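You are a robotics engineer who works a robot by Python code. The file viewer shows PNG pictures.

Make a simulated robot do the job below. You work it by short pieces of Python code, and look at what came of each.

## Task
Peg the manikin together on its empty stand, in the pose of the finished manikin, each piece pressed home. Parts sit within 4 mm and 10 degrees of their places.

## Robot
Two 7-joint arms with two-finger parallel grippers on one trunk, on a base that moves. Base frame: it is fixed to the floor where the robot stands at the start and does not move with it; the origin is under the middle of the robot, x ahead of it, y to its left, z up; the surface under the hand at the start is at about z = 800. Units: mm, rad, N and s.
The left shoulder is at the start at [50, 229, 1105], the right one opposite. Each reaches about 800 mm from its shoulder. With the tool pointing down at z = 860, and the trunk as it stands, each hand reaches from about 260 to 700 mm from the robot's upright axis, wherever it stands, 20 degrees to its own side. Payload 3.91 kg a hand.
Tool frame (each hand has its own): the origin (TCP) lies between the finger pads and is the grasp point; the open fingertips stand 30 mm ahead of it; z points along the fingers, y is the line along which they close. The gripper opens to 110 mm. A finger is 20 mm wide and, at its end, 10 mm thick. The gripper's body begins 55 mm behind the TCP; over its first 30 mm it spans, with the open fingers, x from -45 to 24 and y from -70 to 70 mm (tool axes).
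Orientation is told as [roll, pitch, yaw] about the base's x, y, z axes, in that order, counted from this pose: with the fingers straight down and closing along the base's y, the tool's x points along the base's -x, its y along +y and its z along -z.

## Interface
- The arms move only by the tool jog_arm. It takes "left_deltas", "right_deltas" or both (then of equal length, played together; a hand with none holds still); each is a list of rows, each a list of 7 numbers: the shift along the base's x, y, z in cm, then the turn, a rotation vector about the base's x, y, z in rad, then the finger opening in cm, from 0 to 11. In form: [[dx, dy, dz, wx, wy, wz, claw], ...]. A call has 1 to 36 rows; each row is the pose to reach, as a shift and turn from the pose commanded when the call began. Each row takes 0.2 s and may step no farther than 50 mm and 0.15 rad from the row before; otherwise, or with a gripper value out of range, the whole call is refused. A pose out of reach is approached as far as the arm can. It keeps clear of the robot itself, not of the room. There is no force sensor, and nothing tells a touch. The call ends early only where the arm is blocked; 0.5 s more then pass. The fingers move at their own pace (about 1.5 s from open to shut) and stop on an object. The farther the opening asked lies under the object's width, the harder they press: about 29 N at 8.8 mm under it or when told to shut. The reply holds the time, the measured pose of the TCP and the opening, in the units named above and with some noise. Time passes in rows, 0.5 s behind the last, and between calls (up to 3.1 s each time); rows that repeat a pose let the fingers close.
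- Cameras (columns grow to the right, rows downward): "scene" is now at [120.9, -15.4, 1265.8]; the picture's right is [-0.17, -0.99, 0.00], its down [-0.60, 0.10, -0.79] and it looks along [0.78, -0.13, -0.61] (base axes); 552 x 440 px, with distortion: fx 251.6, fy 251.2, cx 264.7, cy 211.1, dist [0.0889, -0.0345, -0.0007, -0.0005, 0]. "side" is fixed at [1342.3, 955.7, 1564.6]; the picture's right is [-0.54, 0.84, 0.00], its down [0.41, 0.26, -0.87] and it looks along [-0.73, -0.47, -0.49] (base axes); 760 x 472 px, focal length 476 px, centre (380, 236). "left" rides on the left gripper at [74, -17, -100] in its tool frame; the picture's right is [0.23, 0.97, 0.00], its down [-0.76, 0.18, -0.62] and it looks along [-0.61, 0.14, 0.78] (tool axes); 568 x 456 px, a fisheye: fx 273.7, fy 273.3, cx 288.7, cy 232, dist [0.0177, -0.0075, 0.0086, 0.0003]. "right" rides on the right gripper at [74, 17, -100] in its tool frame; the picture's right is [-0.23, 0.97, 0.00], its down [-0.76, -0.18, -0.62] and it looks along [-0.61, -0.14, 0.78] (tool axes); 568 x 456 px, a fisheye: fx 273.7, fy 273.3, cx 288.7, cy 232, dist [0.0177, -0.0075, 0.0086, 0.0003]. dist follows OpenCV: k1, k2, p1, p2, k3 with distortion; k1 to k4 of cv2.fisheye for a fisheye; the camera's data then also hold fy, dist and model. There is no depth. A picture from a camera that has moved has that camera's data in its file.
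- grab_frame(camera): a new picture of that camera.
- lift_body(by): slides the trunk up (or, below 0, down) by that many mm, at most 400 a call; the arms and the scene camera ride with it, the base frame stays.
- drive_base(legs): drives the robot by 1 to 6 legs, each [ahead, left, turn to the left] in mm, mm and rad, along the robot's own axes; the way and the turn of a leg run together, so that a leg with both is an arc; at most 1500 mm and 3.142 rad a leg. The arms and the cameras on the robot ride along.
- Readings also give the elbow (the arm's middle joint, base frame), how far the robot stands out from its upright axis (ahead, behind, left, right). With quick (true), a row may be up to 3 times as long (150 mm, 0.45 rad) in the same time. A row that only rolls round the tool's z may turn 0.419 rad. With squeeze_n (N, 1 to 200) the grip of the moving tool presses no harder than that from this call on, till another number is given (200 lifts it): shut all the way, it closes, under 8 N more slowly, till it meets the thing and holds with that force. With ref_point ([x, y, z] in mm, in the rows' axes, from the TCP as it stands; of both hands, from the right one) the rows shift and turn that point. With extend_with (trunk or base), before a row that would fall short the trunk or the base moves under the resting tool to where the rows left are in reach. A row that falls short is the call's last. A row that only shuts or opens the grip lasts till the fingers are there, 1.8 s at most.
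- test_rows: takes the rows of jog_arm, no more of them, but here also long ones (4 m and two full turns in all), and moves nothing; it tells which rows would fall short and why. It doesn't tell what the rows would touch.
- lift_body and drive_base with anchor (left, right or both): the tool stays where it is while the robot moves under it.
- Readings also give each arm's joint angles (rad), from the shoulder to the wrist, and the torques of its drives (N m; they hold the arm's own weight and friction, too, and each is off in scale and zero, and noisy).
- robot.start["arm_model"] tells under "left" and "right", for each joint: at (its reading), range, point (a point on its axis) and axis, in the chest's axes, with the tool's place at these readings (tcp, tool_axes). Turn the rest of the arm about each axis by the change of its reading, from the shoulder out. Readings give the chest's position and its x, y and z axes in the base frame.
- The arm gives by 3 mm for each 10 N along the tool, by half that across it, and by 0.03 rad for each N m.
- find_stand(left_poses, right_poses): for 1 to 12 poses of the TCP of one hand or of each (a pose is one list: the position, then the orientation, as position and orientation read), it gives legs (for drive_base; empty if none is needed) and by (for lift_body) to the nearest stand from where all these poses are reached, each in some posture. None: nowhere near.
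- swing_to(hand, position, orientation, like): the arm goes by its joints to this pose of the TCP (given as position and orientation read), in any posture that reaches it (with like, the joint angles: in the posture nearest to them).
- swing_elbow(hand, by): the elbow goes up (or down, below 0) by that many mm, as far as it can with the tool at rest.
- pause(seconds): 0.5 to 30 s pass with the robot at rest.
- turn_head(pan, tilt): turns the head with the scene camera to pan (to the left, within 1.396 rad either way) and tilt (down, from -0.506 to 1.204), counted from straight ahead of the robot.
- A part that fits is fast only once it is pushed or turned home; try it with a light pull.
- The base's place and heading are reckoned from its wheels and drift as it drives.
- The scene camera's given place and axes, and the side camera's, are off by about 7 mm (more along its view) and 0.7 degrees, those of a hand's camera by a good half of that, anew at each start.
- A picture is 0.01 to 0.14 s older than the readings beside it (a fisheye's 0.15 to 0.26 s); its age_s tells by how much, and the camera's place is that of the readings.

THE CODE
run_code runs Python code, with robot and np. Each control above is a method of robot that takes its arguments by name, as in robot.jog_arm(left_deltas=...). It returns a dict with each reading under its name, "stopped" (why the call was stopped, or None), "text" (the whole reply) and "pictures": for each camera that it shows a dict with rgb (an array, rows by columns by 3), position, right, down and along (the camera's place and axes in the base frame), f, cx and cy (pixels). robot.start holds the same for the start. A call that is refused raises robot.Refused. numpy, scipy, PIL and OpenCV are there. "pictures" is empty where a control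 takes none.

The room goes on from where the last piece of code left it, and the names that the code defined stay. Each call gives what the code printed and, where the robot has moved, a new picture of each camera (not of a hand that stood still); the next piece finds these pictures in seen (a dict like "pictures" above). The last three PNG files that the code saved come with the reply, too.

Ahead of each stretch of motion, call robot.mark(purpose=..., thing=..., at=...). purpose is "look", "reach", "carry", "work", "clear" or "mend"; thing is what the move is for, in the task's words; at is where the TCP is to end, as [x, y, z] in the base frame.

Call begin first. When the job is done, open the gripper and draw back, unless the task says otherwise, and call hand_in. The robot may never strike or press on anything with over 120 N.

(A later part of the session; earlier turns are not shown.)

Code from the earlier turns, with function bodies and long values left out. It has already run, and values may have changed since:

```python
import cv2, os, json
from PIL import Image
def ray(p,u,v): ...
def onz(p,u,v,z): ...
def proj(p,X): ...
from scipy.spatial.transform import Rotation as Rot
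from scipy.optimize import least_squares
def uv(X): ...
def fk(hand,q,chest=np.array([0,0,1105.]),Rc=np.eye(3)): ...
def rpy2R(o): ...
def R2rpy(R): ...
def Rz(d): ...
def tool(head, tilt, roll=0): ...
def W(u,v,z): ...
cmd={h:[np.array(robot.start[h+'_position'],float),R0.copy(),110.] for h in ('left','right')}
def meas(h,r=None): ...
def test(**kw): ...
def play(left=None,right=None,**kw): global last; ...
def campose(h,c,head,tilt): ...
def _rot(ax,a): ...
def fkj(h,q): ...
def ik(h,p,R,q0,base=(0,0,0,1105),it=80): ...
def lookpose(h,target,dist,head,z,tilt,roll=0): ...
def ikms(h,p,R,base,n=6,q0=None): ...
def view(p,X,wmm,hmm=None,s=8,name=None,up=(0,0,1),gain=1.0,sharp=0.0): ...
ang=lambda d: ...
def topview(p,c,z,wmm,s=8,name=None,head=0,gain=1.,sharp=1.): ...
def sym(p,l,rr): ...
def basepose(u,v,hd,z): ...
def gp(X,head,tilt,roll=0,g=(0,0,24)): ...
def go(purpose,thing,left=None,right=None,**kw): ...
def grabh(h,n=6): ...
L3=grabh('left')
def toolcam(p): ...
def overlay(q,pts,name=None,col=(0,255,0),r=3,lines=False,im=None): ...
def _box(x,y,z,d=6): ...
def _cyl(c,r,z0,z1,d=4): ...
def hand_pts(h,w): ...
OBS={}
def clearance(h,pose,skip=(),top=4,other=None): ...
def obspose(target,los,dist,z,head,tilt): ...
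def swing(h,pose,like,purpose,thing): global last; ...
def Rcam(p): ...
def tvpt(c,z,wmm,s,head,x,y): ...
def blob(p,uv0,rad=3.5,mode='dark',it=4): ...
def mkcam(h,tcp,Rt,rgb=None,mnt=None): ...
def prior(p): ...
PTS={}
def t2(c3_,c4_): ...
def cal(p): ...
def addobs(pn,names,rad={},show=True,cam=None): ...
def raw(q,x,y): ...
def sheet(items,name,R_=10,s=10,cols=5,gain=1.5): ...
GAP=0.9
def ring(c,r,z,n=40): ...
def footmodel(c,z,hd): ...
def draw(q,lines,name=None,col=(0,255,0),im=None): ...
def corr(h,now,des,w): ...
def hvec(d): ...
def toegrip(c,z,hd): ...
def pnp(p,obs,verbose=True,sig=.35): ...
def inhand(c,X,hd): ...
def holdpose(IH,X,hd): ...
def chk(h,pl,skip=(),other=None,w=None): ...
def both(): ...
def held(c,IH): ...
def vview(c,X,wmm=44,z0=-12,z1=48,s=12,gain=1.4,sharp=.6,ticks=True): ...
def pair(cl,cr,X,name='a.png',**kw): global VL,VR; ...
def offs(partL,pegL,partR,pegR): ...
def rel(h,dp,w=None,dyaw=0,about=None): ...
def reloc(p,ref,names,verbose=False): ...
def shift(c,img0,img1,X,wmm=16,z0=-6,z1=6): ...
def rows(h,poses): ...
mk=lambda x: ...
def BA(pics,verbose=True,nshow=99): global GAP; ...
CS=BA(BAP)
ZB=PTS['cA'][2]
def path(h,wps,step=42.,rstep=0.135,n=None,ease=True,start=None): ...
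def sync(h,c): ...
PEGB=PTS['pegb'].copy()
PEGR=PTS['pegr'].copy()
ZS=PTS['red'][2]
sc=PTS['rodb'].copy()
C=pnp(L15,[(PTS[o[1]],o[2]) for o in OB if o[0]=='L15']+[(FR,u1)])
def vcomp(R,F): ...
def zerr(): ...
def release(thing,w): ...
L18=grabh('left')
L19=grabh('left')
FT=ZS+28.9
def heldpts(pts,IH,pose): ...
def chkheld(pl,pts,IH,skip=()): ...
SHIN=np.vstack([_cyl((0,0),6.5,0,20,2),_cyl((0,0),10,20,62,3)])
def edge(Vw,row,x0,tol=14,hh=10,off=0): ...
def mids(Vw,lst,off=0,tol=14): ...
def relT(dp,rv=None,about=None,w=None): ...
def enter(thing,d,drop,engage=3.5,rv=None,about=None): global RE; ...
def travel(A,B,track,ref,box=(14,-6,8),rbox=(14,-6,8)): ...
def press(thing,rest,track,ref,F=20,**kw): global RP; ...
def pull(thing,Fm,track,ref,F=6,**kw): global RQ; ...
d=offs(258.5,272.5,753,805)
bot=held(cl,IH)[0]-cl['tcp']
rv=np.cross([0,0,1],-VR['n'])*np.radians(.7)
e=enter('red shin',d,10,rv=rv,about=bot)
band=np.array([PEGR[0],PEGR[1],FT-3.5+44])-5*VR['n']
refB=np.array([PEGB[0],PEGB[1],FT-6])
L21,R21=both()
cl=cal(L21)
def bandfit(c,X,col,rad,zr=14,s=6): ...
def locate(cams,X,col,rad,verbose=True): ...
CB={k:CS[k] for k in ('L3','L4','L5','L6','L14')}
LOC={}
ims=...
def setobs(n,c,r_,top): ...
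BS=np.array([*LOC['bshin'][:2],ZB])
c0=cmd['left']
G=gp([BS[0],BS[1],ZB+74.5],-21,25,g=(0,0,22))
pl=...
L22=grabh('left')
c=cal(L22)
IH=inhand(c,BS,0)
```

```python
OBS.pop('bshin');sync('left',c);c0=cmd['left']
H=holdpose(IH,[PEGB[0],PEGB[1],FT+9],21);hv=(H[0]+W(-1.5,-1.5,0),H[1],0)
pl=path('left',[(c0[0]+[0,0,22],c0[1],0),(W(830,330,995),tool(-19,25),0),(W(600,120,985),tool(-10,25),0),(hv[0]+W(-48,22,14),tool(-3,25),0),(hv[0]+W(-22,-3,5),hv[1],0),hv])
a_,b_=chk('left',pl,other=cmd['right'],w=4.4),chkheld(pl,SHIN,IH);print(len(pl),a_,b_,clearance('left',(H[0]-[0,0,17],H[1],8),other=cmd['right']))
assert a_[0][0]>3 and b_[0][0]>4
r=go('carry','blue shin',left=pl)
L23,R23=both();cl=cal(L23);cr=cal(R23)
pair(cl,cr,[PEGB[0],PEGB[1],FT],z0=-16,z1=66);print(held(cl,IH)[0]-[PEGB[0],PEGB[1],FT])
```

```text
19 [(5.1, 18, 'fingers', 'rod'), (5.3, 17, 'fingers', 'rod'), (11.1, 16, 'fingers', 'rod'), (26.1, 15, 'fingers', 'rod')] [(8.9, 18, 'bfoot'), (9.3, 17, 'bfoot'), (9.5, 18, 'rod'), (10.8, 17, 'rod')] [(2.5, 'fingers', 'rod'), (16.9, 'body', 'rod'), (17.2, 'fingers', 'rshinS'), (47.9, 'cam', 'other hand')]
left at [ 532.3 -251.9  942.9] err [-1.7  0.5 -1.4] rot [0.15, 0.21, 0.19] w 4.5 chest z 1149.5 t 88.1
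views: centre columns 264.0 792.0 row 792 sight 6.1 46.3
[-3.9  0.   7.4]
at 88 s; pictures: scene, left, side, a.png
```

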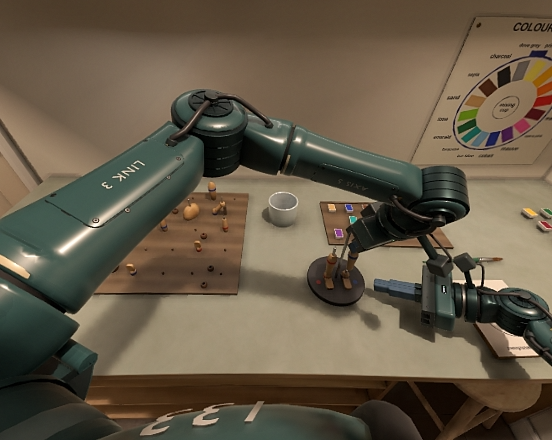

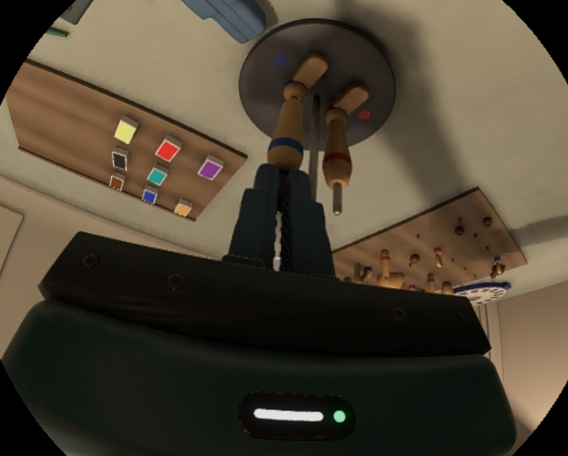

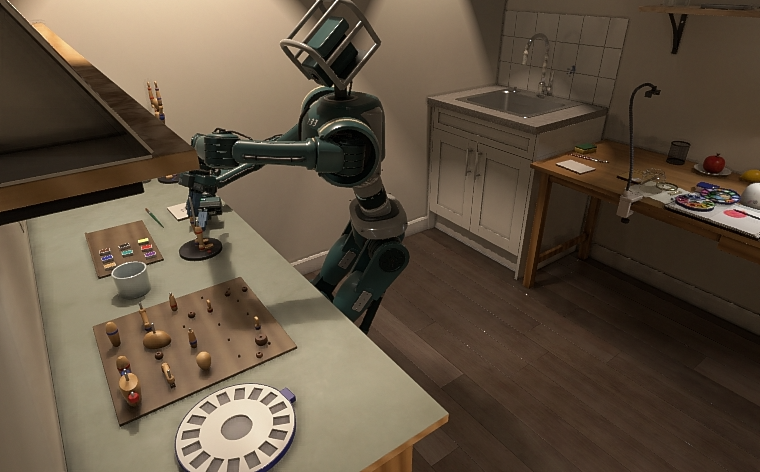

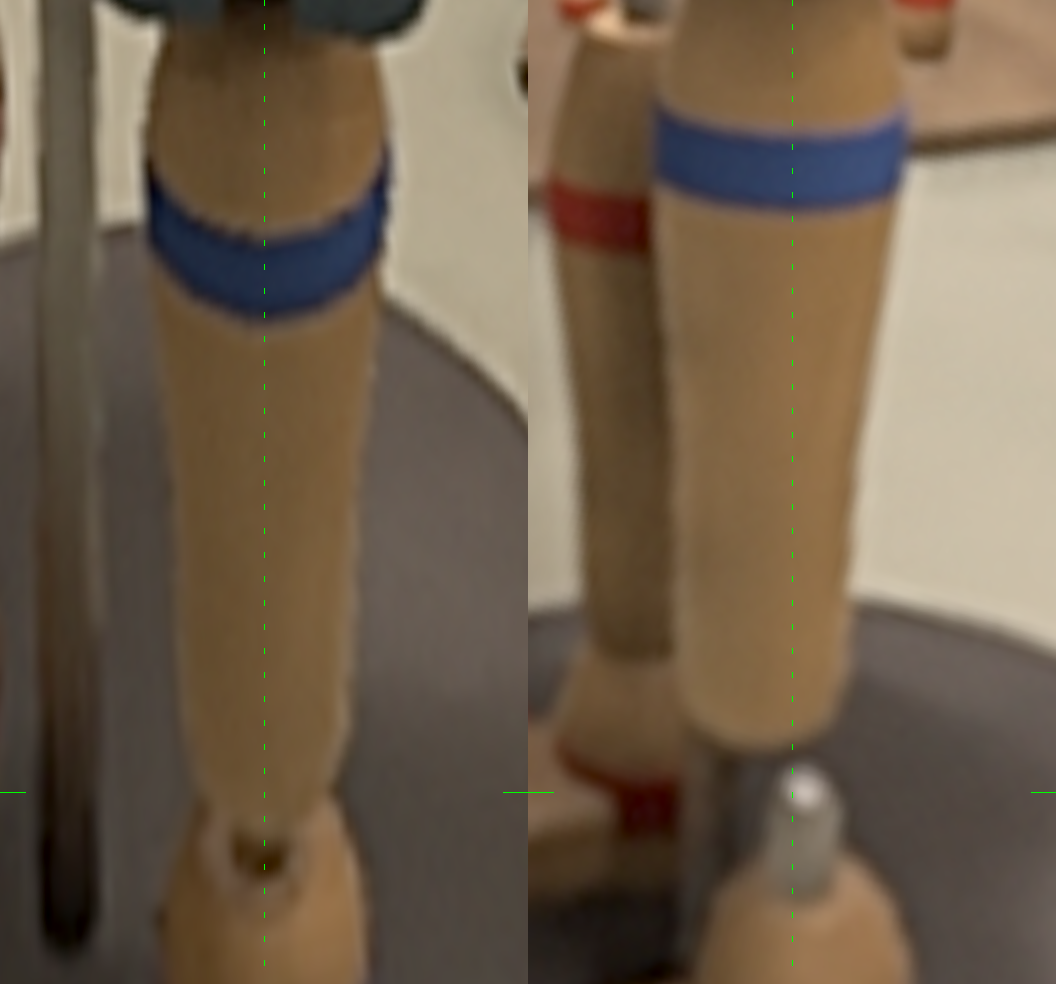

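```python
mids(VL,[(130,146,390),(200,148,386),(400,166,372),(550,176,357),(680,183,351),(850,232,291),(950,162,367),(100,40,93),(900,40,98)]);print()
mids(VR,[(60,664,900),(145,654,908),(260,660,891),(400,668,868),(520,674,853),(650,677,848),(830,769,840),(960,697,912),(215,551,0),(620,585,0)],528);
```

```text
row 130: 142.0 389.4 mid 265.7 width 20.6
row 200: 145.1 387.9 mid 266.5 width 20.2
row 400: 162.0 370.9 mid 266.5 width 17.4
row 550: 175.3 359.2 mid 267.3 width 15.3
row 680: 177.5 349.9 mid 263.7 width 14.4
row 850: 231.6 287.7 mid 259.7 width 4.7
row 950: 159.7 365.3 mid 262.5 width 17.1
row 100: 35.9 95.9 mid 65.9 width 5.0
row 900: 40.2 99.5 mid 69.8 width 4.9

row 60: 655.7 905.4 mid 780.6 width 20.8
row 145: 654.7 907.5 mid 781.1 width 21.1
row 260: 655.7 889.2 mid 772.4 width 19.5
row 400: 668.4 867.6 mid 768.0 width 16.6
row 520: 672.5 852.2 mid 762.3 width 15.0
row 650: 673.6 849.0 mid 761.3 width 14.6
row 830: 766.7 839.6 mid 803.2 width 6.1
row 960: 696.7 909.3 mid 803.0 width 17.7
row 215: 549.2 nan mid nan width nan
row 620: 587.8 nan mid nan width nan
at 88 s; pictures: none, as the robot has not moved
```

```python
d=offs(265.8,260.5,759,803);t=offs(.4*12,0,2.0*12,0);print(d,t)
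bot=held(cl,IH)[0]-cl['tcp']
rv=np.cross([0,0,1],-t)*np.pi/180
r=go('carry','blue shin',left=[relT(-d*.7,rv*.7,bot),relT(-d+[0,0,-.5],rv,bot),relT(-d+[0,0,-.8],rv,bot)])
L24,R24=both();cl=cal(L24);cr=cal(R24)
pair(cl,cr,[PEGB[0],PEGB[1],FT],z0=-16,z1=66)
mids(VL,[(130,146,386),(400,162,368),(550,174,355),(680,180,348),(850,232,291),(950,160,366)]);print()
mids(VR,[(150,678,928),(400,705,900),(520,712,893),(650,717,890),(830,768,840),(960,697,910)],528,tol=18);
```

```text
[-6.1 -1.1  0. ] [ 2.7 -0.1  0. ]
left at [ 534.1 -251.8  942.2] err [-1.6 -0.7 -0.9] rot [0.06, 0.12, 0.21] w 4.5 chest z 1149.5 t 88.8
views: centre columns 264.0 792.0 row 792 sight 5.7 46.3
row 130: 148.7 390.2 mid 269.5 width 20.1
row 400: 173.4 361.4 mid 267.4 width 15.7
row 550: 184.2 357.9 mid 271.1 width 14.5
row 680: 192.9 341.3 mid 267.1 width 12.4
row 850: 228.7 302.3 mid 265.5 width 6.1
row 950: 158.3 362.3 mid 260.3 width 17.0

row 150: 692.5 944.8 mid 818.7 width 21.0
row 400: 688.2 917.1 mid 802.6 width 19.1
row 520: 707.5 910.0 mid 808.8 width 16.9
row 650: 708.6 904.4 mid 806.5 width 16.3
row 830: 769.1 842.4 mid 805.8 width 6.1
row 960: 694.4 911.2 mid 802.8 width 18.1
at 89 s; pictures: scene, side, a.png
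```

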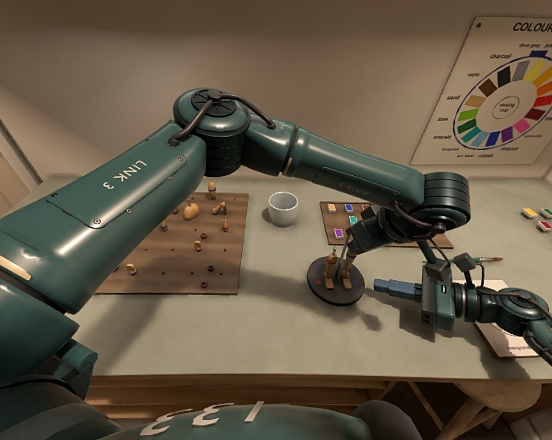

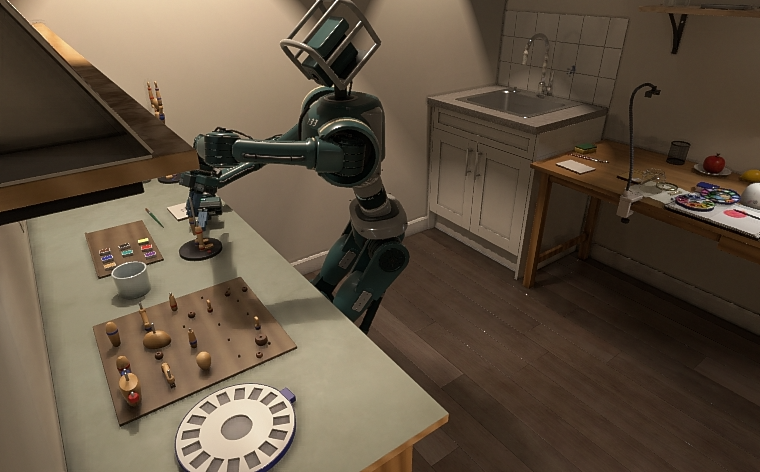

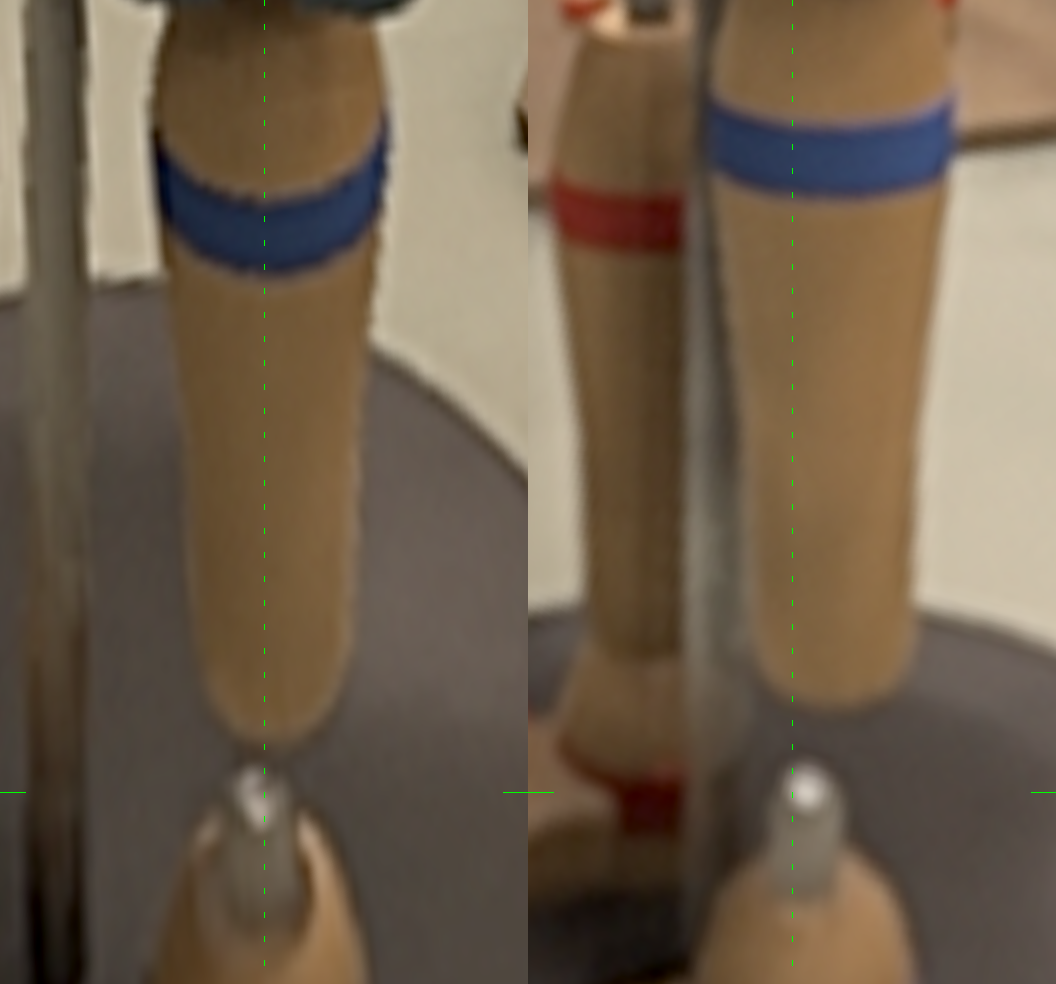

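```python
d=offs(268,260.5,834,806);print(d)
a=rel('left',-d+[0,0,-3.5])
r=go('carry','blue shin',left=[rel('left',-d+[0,0,-2]),a,a])
L25,R25=both();cl=cal(L25);cr=cal(R25)
pair(cl,cr,[PEGB[0],PEGB[1],FT],z0=-16,z1=66,name='b.png')
ml=mids(VL,[(200,143,382),(950,160,364)]);mr=mids(VR,[(190,682,930),(660,725,888),(960,697,910)],528,tol=16)
d=offs(ml[0],ml[1],mr[1],mr[2]);print('left over',d)
if np.linalg.norm(d)<1.1:
    e=enter('blue shin',d*.7,5.5)
    band=np.array([PEGB[0],PEGB[1],FT-3.5+44]);refB=np.array([PEGR[0],PEGR[1],ZS+60])-8*VR['n']
    if e[2]<1.7:
        Fm,dz=press('blue shin',5.5,band,refB,box=(16,-6,6),rbox=(8,-8,8))
        up=pull('blue shin',Fm,band+[0,0,dz],refB,box=(16,-6,6),rbox=(8,-8,8))
    L26,R26=both();cl=cal(L26);pair(cl,cal(R26),[PEGB[0],PEGB[1],FT],z0=-24,z1=56,s=8);print(held(cl,IH)[0]);os.remove('b.png')
```

```text
[ 2.9 -0.3  0. ]
left at [ 531.7 -249.1  938.8] err [-1.1  1.7 -0.8] rot [0.01, 0.23, 0.12] w 4.5 chest z 1149.5 t 89.5
views: centre columns 264.0 792.0 row 792 sight 4.6 46.3
row 200: 133.4 369.2 mid 251.3 width 19.6
row 950: 156.2 351.3 mid 253.7 width 16.3
row 190: 677.7 919.7 mid 798.7 width 20.2
row 660: 719.6 886.0 mid 802.8 width 13.9
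row 960: 690.5 906.7 mid 798.6 width 18.0
left over [0.7 0.3 0. ]
left at [ 530.4 -252.   928.8] err [-1.9 -1.  -1.8] rot [0.01, 0.23, 0.12] w 4.5 chest z 1149.5 t 90.6
 entry lag [-0.8 -2.7 -1. ] [15.62, 0.66, 6.07, -2.88, -0.4, 0.22, 0.13]
left at [ 531.7 -251.8  924.4] err [-1.8 -0.8  4.7] rot [-0.04, -0.11, 0.27] w 4.5 chest z 1148.3 t 91.8
  part (0.67, -6.92, 0.99) reference (0.48, -0.17, 0.99) -> moved up -6.75
 pressed: part -6.8 hand -4.4 of -5.5 force about 24 [9.45, 1.47, 2.7, -0.81, 0.26, -0.56, 0.1]
left at [ 532.  -251.7  924.5] err [ 0.3 -0.8 -3.3] rot [0.16, 0.17, 0.2] w 4.5 chest z 1147.8 t 92.4
 pull: hand rose 0.1 [17.28, 0.92, 7.12, -1.6, -0.14, 0.41, 0.04]
  part (-0.34, 0.86, 1.0) reference (-0.44, 0.47, 1.0) -> moved up 0.39
views: centre columns 176.0 528.0 row 448 sight 5.7 46.3
[ 543.3 -251.2  829.5]
at 92 s; pictures: scene, left, side, a.png
```

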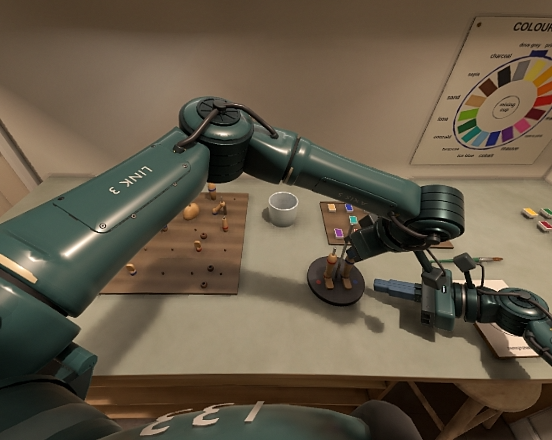

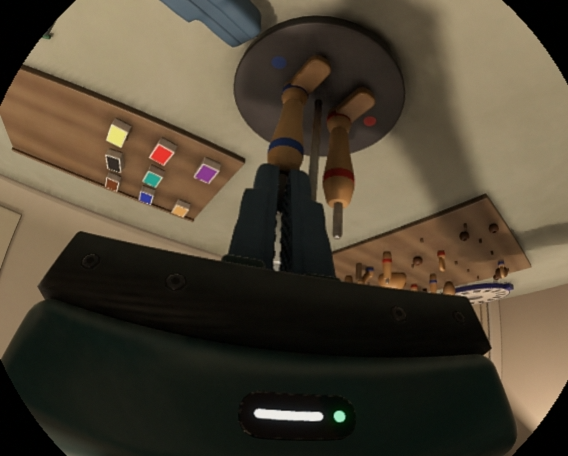

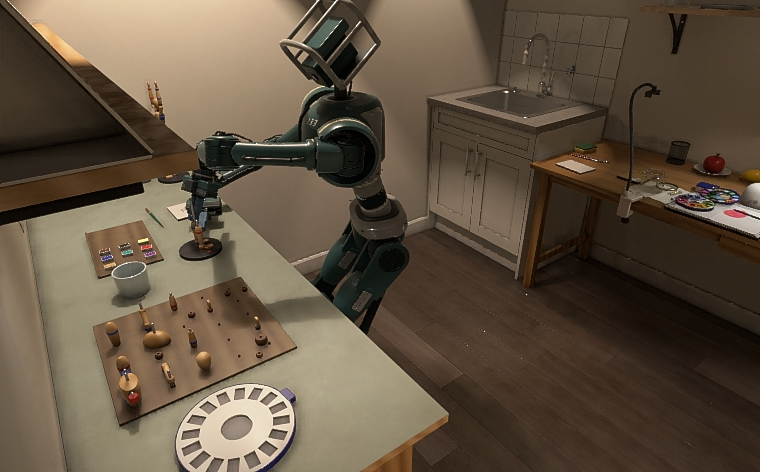

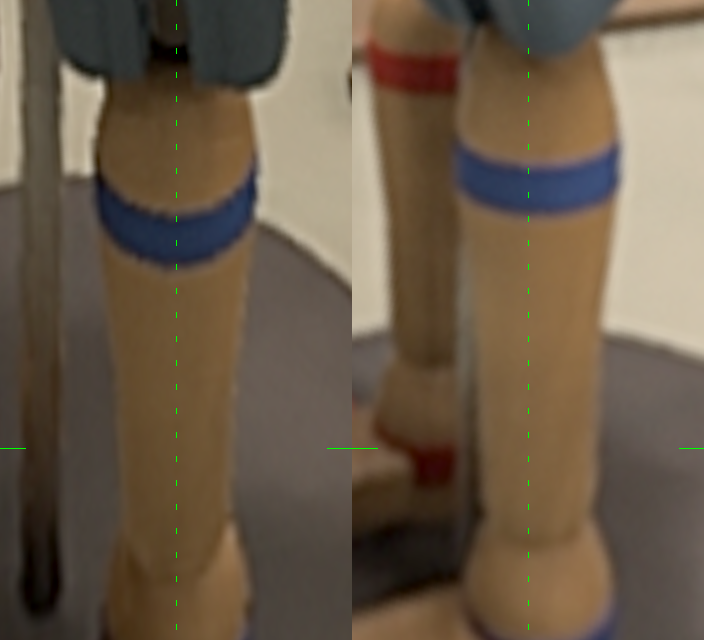

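```python
def press(thing,rest,track,ref,F=20,**kw):
    global RP
    R=cmd['left'][1];e0=zerr();z0=meas('left')[0][2];k=vcomp(R,1)
    n=max(1,int(np.ceil(rest/6)))
    pl=[rel('left',[0,0,-rest*(i+1)/n]) for i in range(n)]+[rel('left',k*F*q+[0,0,-rest]) for q in (.8,1)]
    r=go('work',thing,left=pl);RP=grabh('right',4)
    dz,qual=travel(RE,RP,track,ref,**kw);dh=meas('left')[0][2]-z0
    use=dz if (qual>.9 and abs(dz-dh)<3.5) else dh
    Fm=(rest-k[2]*F+use)/-k[2];print(' pressed: part',round(dz,1),'hand',round(dh,1),'of',round(-rest,1),'force about',round(Fm),r['left_joint torques'])
    return Fm,use
def axz(c,u_,X):
    """height at which the ray of pixel u_ passes the upright through X"""
    o,d=ray(c,*u_);t=((np.array(X)-o)[:2]@d[:2])/(d[:2]@d[:2]);q=o+t*d;return q[2],np.linalg.norm((q-X)[:2])
print('rod top',axz(CS['L3'],blob(L3,(155,143),2.5,'bright'),sc),'red shin peg',axz(cl,blob(L26,(337,236),3,'bright'),PEGR))
OBS['bshinS']=np.vstack([_cyl(PEGB,10,832,893,3),_cyl(PEGB,2.5,893,914,2)])
K1=np.array([*PTS['k1'][:2],ZB]);K2=np.array([*PTS['k2'][:2],ZB])
ims=[vview(c_,X,30,-14,26,s=10)['im'] for c_,X in ((CB['L15'],K2),(CB['L14'],K2),(cal(L22),K2))]
Image.fromarray(np.hstack(ims)).save('b.png')
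release('blue shin',8.5);Rr=grabh('right',4);travel(RP,Rr,band+[0,0,-6.7],refB,box=(16,-6,6),rbox=(8,-8,8))
sync('left',meas('left'));c0=cmd['left']
G=gp([K1[0],K1[1],ZB+2.0],-38,0,g=(0,0,30))
pl=path('left',[(c0[0]-hvec(0)*22+[0,0,14],c0[1],9),(W(520,10,965),tool(-10,22),16),(W(600,190,950),tool(-30,8),26),(G[0]+W(-5,-8,42),G[1],28),(G[0]+[0,0,14],G[1],28),(G[0],G[1],27)])
O2=obspose(sc,50,180,1003,42,72);pr=path('right',[O2],n=6);pr=[cmd['right']]*6+pr
print(len(pl),chk('left',pl,other=cmd['right']),clearance('right',O2))
assert chk('left',pl[1:-3],other=cmd['right'],skip=['k1'])[0][0]>4
r=go('reach','knee ball',left=pl+[(G[0],G[1],5)],right=pr);print(r['left_joint angles'])
L27,R27=both();c=cal(L27)
view(c,K1+[0,0,8],50,50,s=10,name='a.png',gain=1.6);print(proj(c,PTS['k1']),blob(L27,proj(c,PTS['k1'])[0],7))
```

```text
rod top (np.float64(981.5666473113351), np.float64(0.2092044538337527)) red shin peg (np.float64(915.3324431252527), np.float64(0.09163717783768706))
left at [ 531.  -252.   925.6] err [-0.7 -1.1 -2.2] rot [-0.04, 0.23, 0.15] w 8.8 chest z 1148.1 t 93.2
 hand sprang by 1.1
  part (-0.19, 0.34, 1.0) reference (-0.46, -0.06, 1.0) -> moved up 0.4
15 [(3.8, 14, 'fingers', 'k1'), (4.0, 13, 'fingers', 'k1'), (5.8, 12, 'fingers', 'k1'), (9.4, 0, 'fingers', 'bshinS')] [(47.5, 'fingers', 'bshinS'), (65.3, 'body', 'board level'), (71.8, 'fingers', 'rod'), (72.9, 'fingers', 'stand')]
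left at [792.6  28.9 838.6] err [-1.5 -0.4  0.5] rot [-0.04, -0.33, -0.22] w 16.6 chest z 1151.6 t 97.1
right at [ 477.6 -309.8  901.5] err [ 0.3 -0.5 -0.2] rot [-0.04, 0.02, 0.26] w 0.1 chest z 1151.6 t 97.1
[1.527, 1.045, -1.908, 1.508, -1.574, 1.192, -2.541]
[[280.5 198.2]] [279.5 195.6]
at 97 s; pictures: scene, right, left, side, b.png, a.png
```

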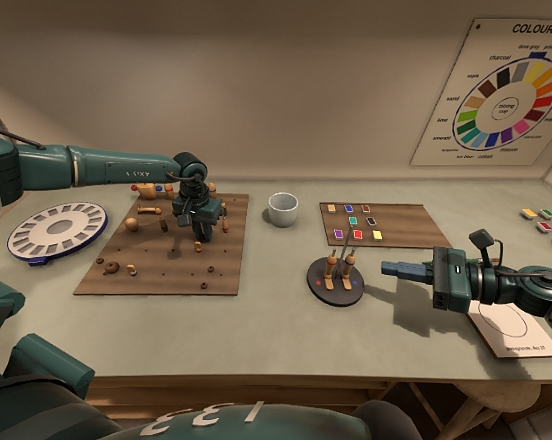

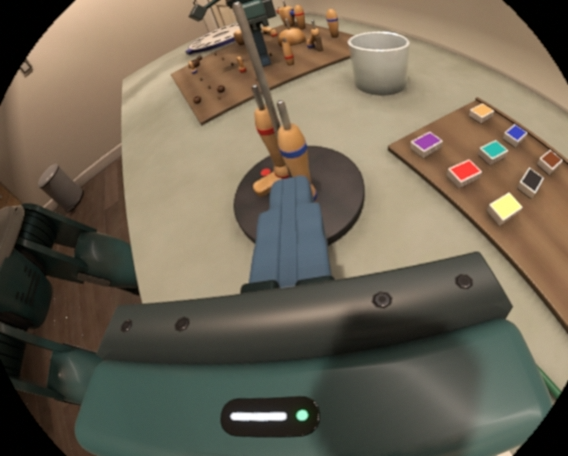

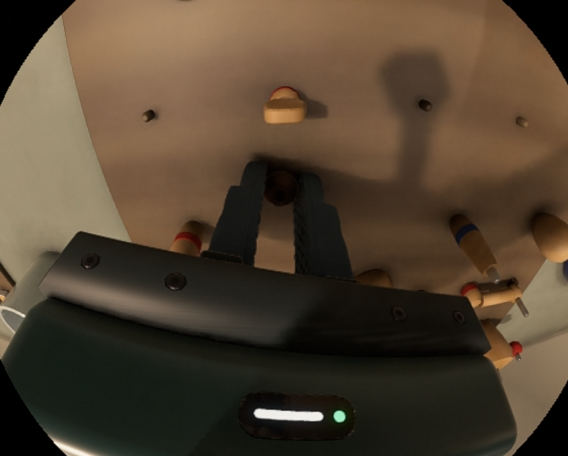

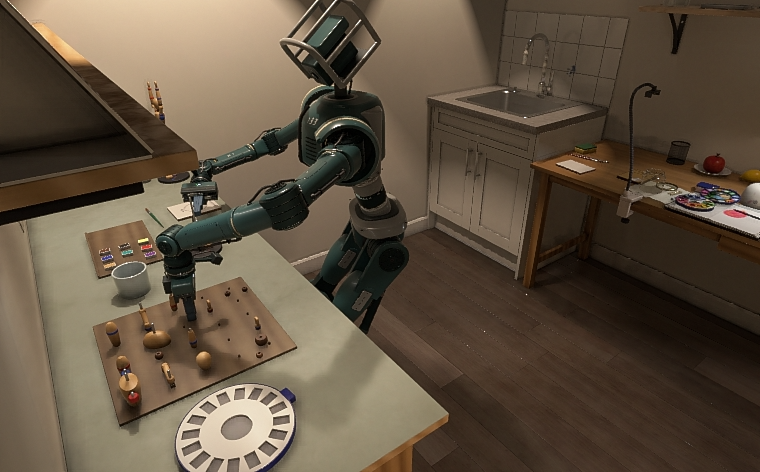

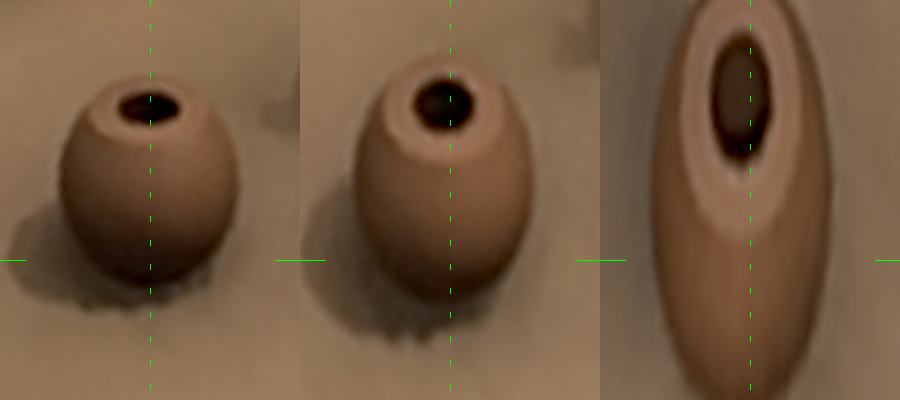

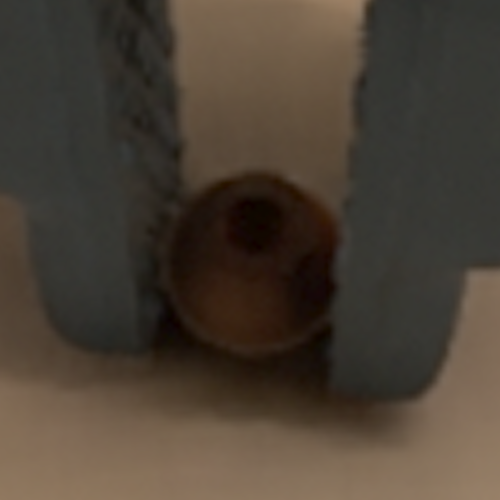

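```python
OBS['rod']=_cyl(sc,2.6,812,982,2)
cr=cal(R27);print('rod top',axz(cr,(237,5),sc))
Kc=onz(c,*blob(L27,(279.5,195.6),7),ZB+15.3);K1=np.array([*Kc[:2],ZB]);print(K1-[*PTS['k1'][:2],ZB])
sync('left',c)
def beadgrip(X,hb,head,tilt,low=1.4):
    R=tool(head,tilt);t=np.radians(abs(tilt));tip=low+10*np.sin(t);g=30-(hb/2-tip)/np.cos(t)
    return np.array([X[0],X[1],X[2]+hb/2])-R@np.array([0,0,g]),R
G=beadgrip(K1,15.3,-38,12)
r=go('mend','knee ball',left=[rel('left',[0,0,0],w=23)]+path('left',[(G[0],G[1],23)],start=(cmd['left'][0],cmd['left'][1],23),rstep=.1,n=3)+[(G[0],G[1],5)])
L28=grabh('left');c=cal(L28)
q=view(c,K1+[0,0,8],40,40,s=10,gain=2.0);draw(q,[ring(K1,3,ZB+15.3),ring(K1,6,ZB+15.3)],'b.png')
hole=blob(L28,proj(c,K1+[0,0,15.3])[0],7);Kc=onz(c,*hole,ZB+15.3);print(Kc-K1)
IH=inhand(c,[Kc[0],Kc[1],ZB],0);print(IH[0])
assert 15<r['left_width']<18.5
OBS.pop('k1');sync('left',c);c0=cmd['left']
ST=915.3
H=holdpose(IH,[PEGR[0],PEGR[1],ST+7],-40);hv=(H[0],H[1],5)
pl=path('left',[(c0[0]+[0,0,40],c0[1],5),(W(670,220,950),tool(-50,12),5),(hv[0]+W(-10,32,22),tool(-76,12),5),(hv[0]+[0,0,9],hv[1],5),hv])
a_=chk('left',pl,other=cmd['right'],w=17);print(len(pl),a_,clearance('left',(H[0]-[0,0,29],H[1],22),other=cmd['right']))
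assert a_[0][0]>2.5
r=go('carry','knee ball',left=pl+[hv])
L29,R29=both();cl=cal(L29);cr=cal(R29)
pair(cl,cr,[PEGR[0],PEGR[1],ST],z0=-40,z1=36,gain=1.7);print(held(cl,IH)[0]-[PEGR[0],PEGR[1],ST])
```

```text
rod top (np.float64(982.1342896336324), np.float64(1.440769862469755))
[-1.5  0.1  0. ]
left at [787.5  33.6 839.7] err [-0.9  0.9  0.8] rot [0.2, 0.17, -0.09] w 16.6 chest z 1151.6 t 99.0
[-0.2  1.8 15.3]
[ 1.9 -0.  34. ]
13 [(3.5, 11, 'fingers', 'rod'), (3.6, 12, 'fingers', 'rod'), (6.4, 10, 'fingers', 'rod'), (22.3, 0, 'fingers', 'rhand')] [(3.6, 'fingers', 'rod'), (3.9, 'fingers', 'rshinS'), (8.1, 'body', 'rod'), (15.0, 'fingers', 'bshinS')]
left at [ 557.9 -209.7  956.4] err [ 1.  -1.1  0.4] rot [-0.1, -0.06, 0.19] w 16.6 chest z 1147.4 t 101.9
views: centre columns 264.0 792.0 row 432 sight -70.8 52.0
[ 0.4 -0.7  7.1]
at 102 s; pictures: scene, left, side, b.png, a.png
```

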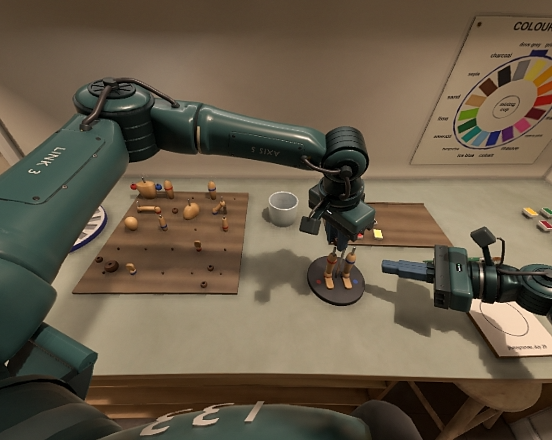

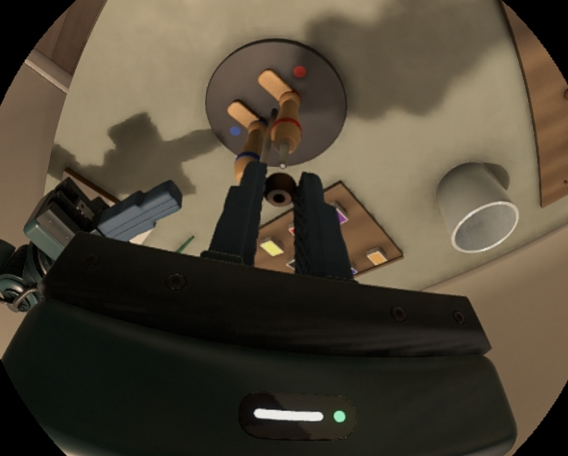

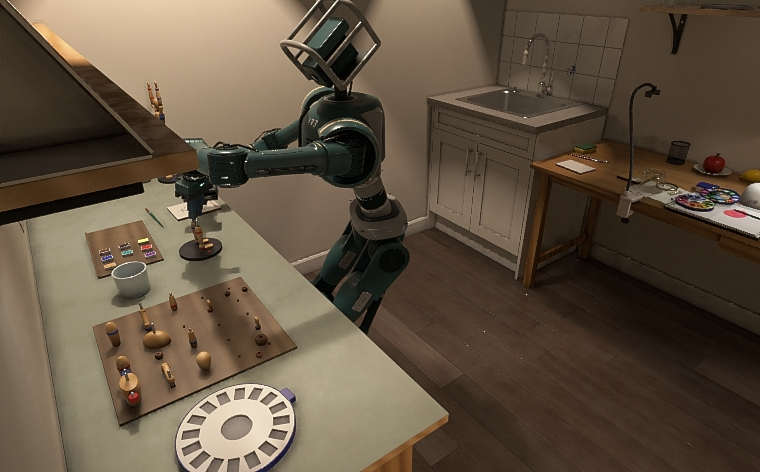

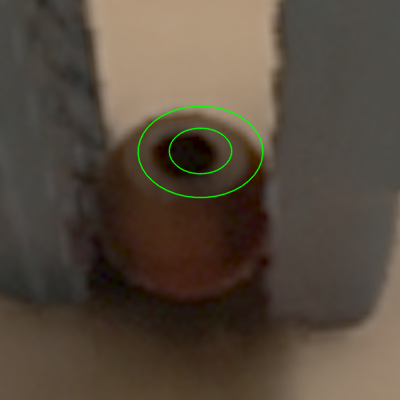

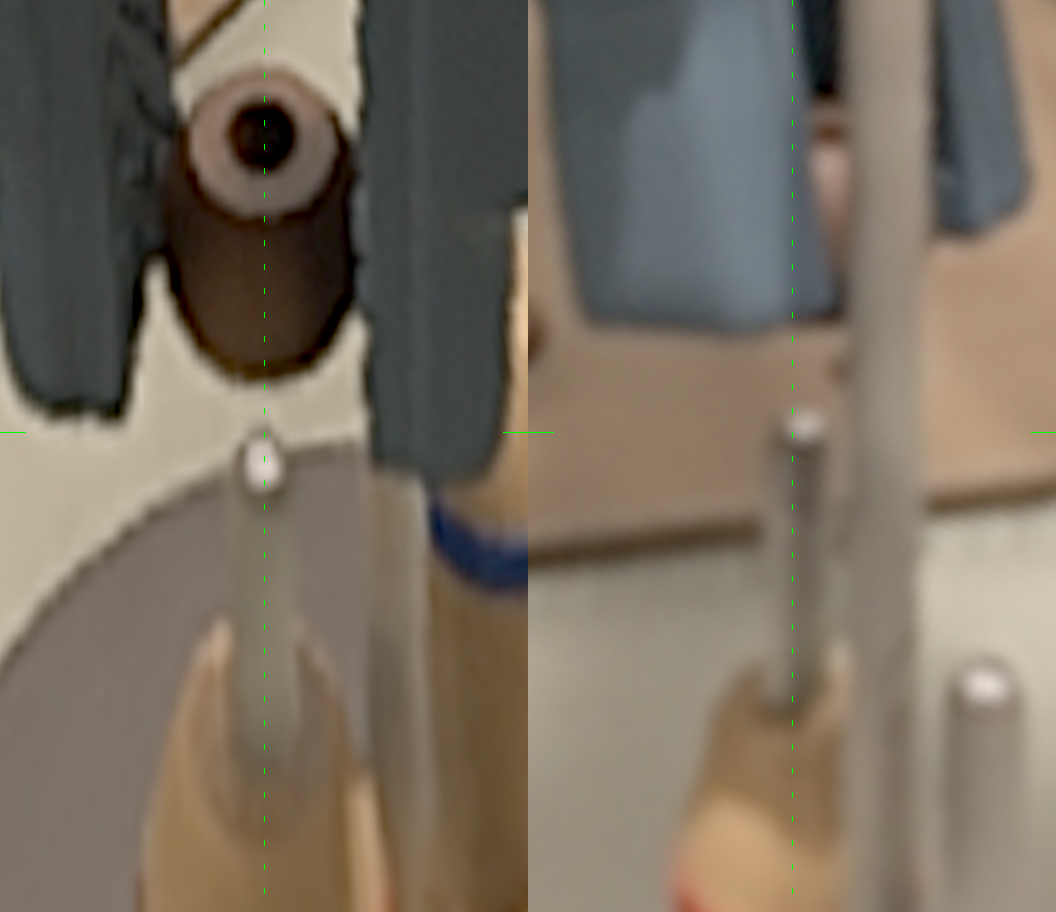

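```python
def fingerlines(c,w,dp=(0,0,0)):
    out=[]
    for s in (1,-1):
        a=s*(w/2+GAP*.8);b=s*(w/2+10)
        for y in (a,b): out.append(np.array([[-10,y,2],[-10,y,30],[10,y,30],[10,y,2]]))
        for x in (-10,10): out.append(np.array([[x,a,30],[x,b,30]]))
    return [l@c['Rt'].T+c['tcp']+dp for l in out]
hole=raw(dict(VL,src=cl),263,136);Xb=held(cl,IH)[0]
Xh=onz(cl,*hole,Xb[2]+15.3);print('hole in hand',cl['Rt'].T@(Xh-cl['tcp']),Xh-[PEGR[0],PEGR[1],ST])
VRb=vview(cr,[PEGR[0],PEGR[1],ST],56,-10,40,s=14,gain=1.5)
draw(VRb,fingerlines(cl,16.6)+[ring(Xh,6,Xh[2]),ring(Xh,9,Xh[2]-7.6)],'a.png');print(VRb['w']/2,40*14)
```

```text
hole in hand [-2.6  0.  19.3] [ 0.8 -2.  22.4]
392.0 560
at 102 s; pictures: a.png
```

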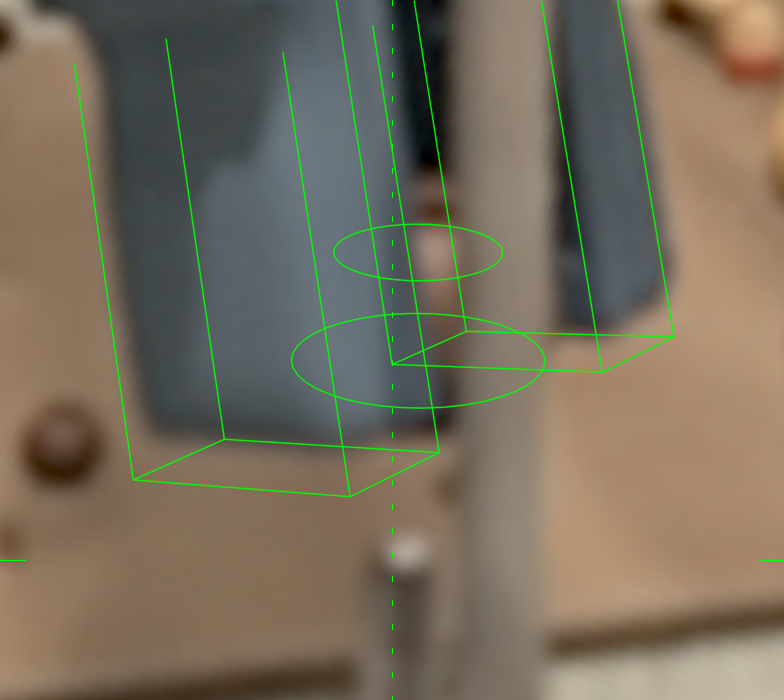

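```python
def shift(c,img0,img1,X,wmm=16,z0=-6,z1=6,ez=0,rz=8):
    A=vview(dict(c,rgb=img0),X,wmm,z0,z1,s=6,ticks=False,sharp=0)['clean'].astype(np.float32)
    B=vview(dict(c,rgb=img1),X,wmm+8,z0+ez-rz,z1+ez+rz,s=6,ticks=False,sharp=0)['clean'].astype(np.float32)
    m=cv2.matchTemplate(B,A,cv2.TM_CCOEFF_NORMED);_,v,_,(x,y)=cv2.minMaxLoc(m)
    sub=lambda a,b,c_: .5*(a-c_)/(a-2*b+c_)
    fx=x+(sub(*m[y,x-1:x+2]) if 0<x<m.shape[1]-1 else 0);fy=y+(sub(*m[y-1:y+2,x]) if 0<y<m.shape[0]-1 else 0)
    return round(float((fx-24)/6),2),round(float(ez-(fy-6*rz)/6),2),round(float(v),2)
def travel(A,B,track,ref,box=(14,-6,8),rbox=(14,-6,8),ez=0):
    c=cal(A);a=shift(c,A['rgb'],B['rgb'],track,*box,ez=ez);b=shift(c,A['rgb'],B['rgb'],ref,*rbox,rz=4)
    print('  part',a,'reference',b,'-> moved up',round(a[1]-b[1],2));return a[1]-b[1],min(a[2],b[2])
def press(thing,rest,track,ref,F=20,**kw):
    global RP
    R=cmd['left'][1];z0=meas('left')[0][2];k=vcomp(R,1)
    n=max(1,int(np.ceil(rest/6)))
    pl=[rel('left',[0,0,-rest*(i+1)/n]) for i in range(n)]+[rel('left',k*F*q+[0,0,-rest]) for q in (.8,1)]
    r=go('work',thing,left=pl);RP=grabh('right',4)
    dz,qual=travel(RE,RP,track,ref,ez=-round(rest),**kw);dh=meas('left')[0][2]-z0
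    use=dz if (qual>.9 and abs(dz-dh)<3) else dh
    Fm=(rest-k[2]*F+use)/-k[2];print(' pressed: part',round(dz,1),'hand',round(dh,1),'of',round(-rest,1),'force about',round(Fm),r['left_joint torques'])
    return Fm,use
def fcorner(c,w,sx=0,sy=-1,z=27): return c['tcp']+c['Rt']@np.array([sx,sy*(w/2+5),z])
def nearfinger(w):
    p,R=meas('left');cs=[p+R@np.array([0,s*(w/2+5),28.]) for s in (1,-1)];return min(cs,key=lambda x:np.linalg.norm(x-R29['position']))
e=enter('knee ball',.5*VL['a'],11,engage=5)
refB=np.array([PEGB[0],PEGB[1],ZS+66]);tk=nearfinger(16.6)+[0,0,3]
if e[2]<2:
    Fm,dz=press('knee ball',16.3,tk,refB,box=(26,-8,10),rbox=(24,-10,10))
    if 12<Fm<32: up=pull('knee ball',Fm,tk+[0,0,dz],refB,box=(26,-8,10),rbox=(24,-10,10))
L30,R30=both();cl=cal(L30);pair(cl,cal(R30),[PEGR[0],PEGR[1],ST],z0=-44,z1=12,s=10,gain=1.7);print(held(cl,IH)[0])
```

```text
left at [ 557.  -207.8  939.5] err [ 0.2  0.3 -0.5] rot [0.02, -0.09, 0.21] w 16.6 chest z 1147.4 t 103.1
 entry lag [-0.7  1.4 -0.9] [14.77, -0.75, 6.6, -2.15, -0.22, -0.43, 0.08]
left at [ 556.8 -209.6  925.7] err [-0.1 -0.9  7.9] rot [-0.37, -0.17, 0.15] w 15.8 chest z 1147.0 t 104.2
  part (0.59, -15.41, 0.6) reference (0.58, -0.74, 0.98) -> moved up -14.67
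 pressed: part -14.7 hand -13.8 of -16.3 force about 29 [9.07, -1.12, 3.3, -1.38, -0.39, -0.78, 0.11]
left at [ 555.5 -208.8  927.7] err [-1.2 -1.1 -0.2] rot [-0.05, -0.05, 0.31] w 15.8 chest z 1147.6 t 104.9
 pull: hand rose 2.0 [16.27, -1.09, 7.54, -1.12, -0.29, -0.56, 0.07]
  part (-0.8, 1.25, 0.99) reference (-0.67, 1.1, 1.0) -> moved up 0.15
views: centre columns 220.0 660.0 row 120 sight -69.8 51.9
[ 556.8 -213.8  893.5]
at 105 s; pictures: scene, left, side, a.png
```

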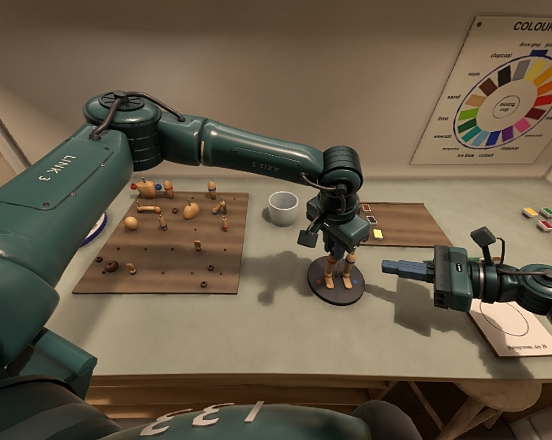

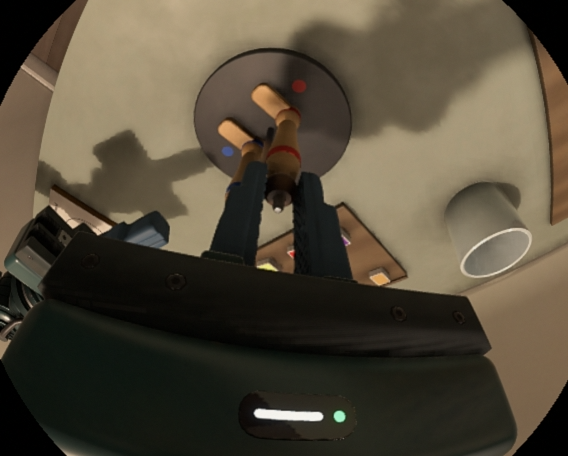

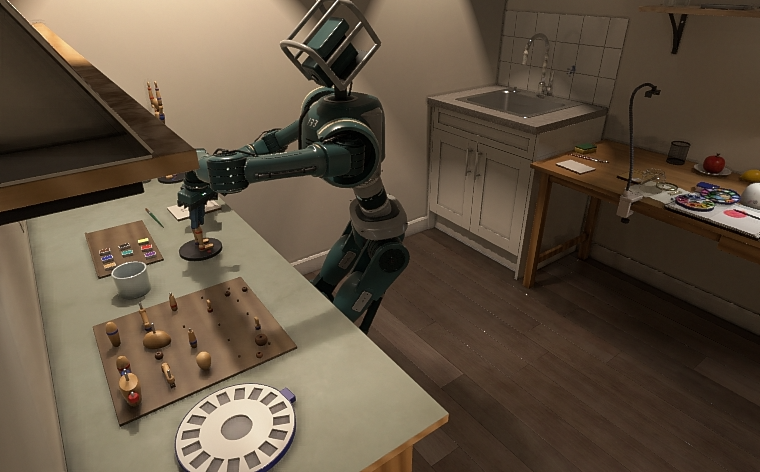

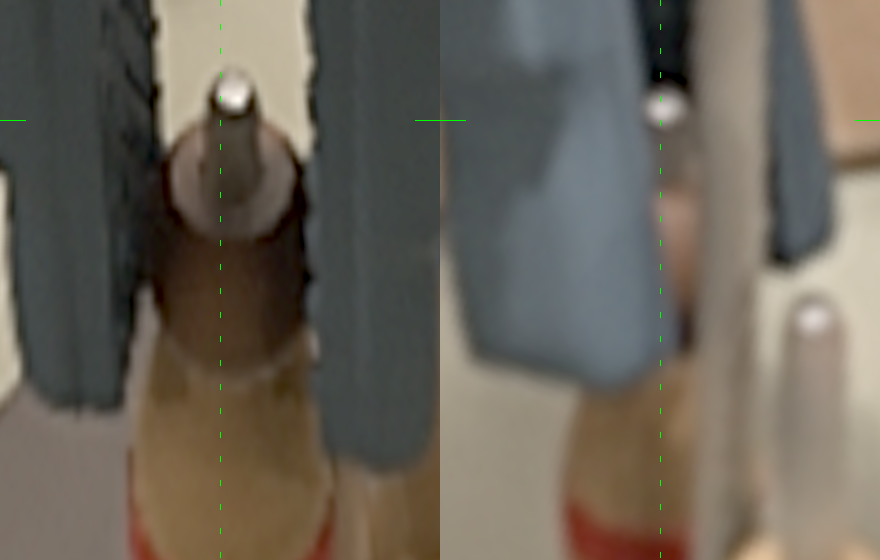

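```python
release('knee ball',22)
OBS['rshinS']=np.vstack([_cyl(PEGR,10,832,893,3),_cyl(PEGR,9,893,908,3),_cyl(PEGR,2.5,908,916,2)])
OBS['bshinS']=np.vstack([_cyl(PEGB,10,832,880,3),_cyl(PEGB,7,880,892,3),_cyl(PEGB,2.5,892,916,2)])
sync('left',meas('left'));c0=cmd['left']
G=beadgrip(K2,15.3,35,12)
pl=path('left',[(c0[0]+W(-3,6,30),c0[1],23),(W(610,110,975),tool(-55,12),26),(W(790,370,935),tool(22,12),28),(G[0]+[0,0,34],G[1],28),(G[0],G[1],27)])
a_=chk('left',pl[1:],other=cmd['right'],skip=['k2']);print(len(pl),a_)
assert a_[0][0]>4
r=go('reach','knee ball',left=pl+[(G[0],G[1],5)]);print(r['left_joint angles'])
L31=grabh('left');c=cal(L31)
def beadhole(c,X,hb,name='b.png'):
    hole=blob(c,proj(c,X+[0,0,hb])[0],7,it=8);Kc=onz(c,*hole,X[2]+hb);print('hole found',Kc-X)
    q=view(c,X+[0,0,hb/2],40,40,s=8,gain=2.0);draw(q,[ring(Kc,3,X[2]+hb)],name);return np.array([Kc[0],Kc[1],X[2]])
Kc=beadhole(c,K2,15.3);IH=inhand(c,Kc,0);print(IH[0])
assert 15<r['left_width']<18.5 and abs(IH[0][1])<1.2
OBS.pop('k2');sync('left',c);c0=cmd['left']
H=holdpose(IH,[PEGB[0],PEGB[1],ST+5],60);hv=(H[0],H[1],5)
pl=path('left',[(c0[0]+[0,0,45],c0[1],5),(W(770,300,965),tool(48,12),5),(W(665,40,1000),tool(85,12),5),(hv[0]+W(38,-14,28),tool(93,12),5),(hv[0]+W(4,-5,12),hv[1],5),hv])
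a_=chk('left',pl,other=cmd['right'],w=17);print(len(pl),a_,clearance('left',(H[0]-[0,0,29],H[1],22),other=cmd['right']))
assert a_[0][0]>3
r=go('carry','knee ball',left=pl+[hv]);print(r['left_joint angles'])
L32,R32=both();cl=cal(L32);cr=cal(R32)
pair(cl,cr,[PEGB[0],PEGB[1],ST],z0=-34,z1=34,gain=1.7);print(held(cl,IH)[0]-[PEGB[0],PEGB[1],ST])
```

```text
left at [ 557.1 -208.8  929.6] err [ 0.4 -1.1  1.7] rot [-0.05, -0.05, 0.14] w 22.4 chest z 1147.8 t 105.5
 hand sprang by 1.9
19 [(3.6, 17, 'fingers', 'pelvis'), (4.2, 16, 'fingers', 'pelvis'), (7.4, 15, 'fingers', 'pelvis'), (11.6, 14, 'fingers', 'pelvis')]
Traceback (most recent call last):
  File "code62", line 9, in <module>
    assert a_[0][0]>4
           ^^^^^^^^^^
AssertionError
at 106 s; pictures: scene, left, side
```

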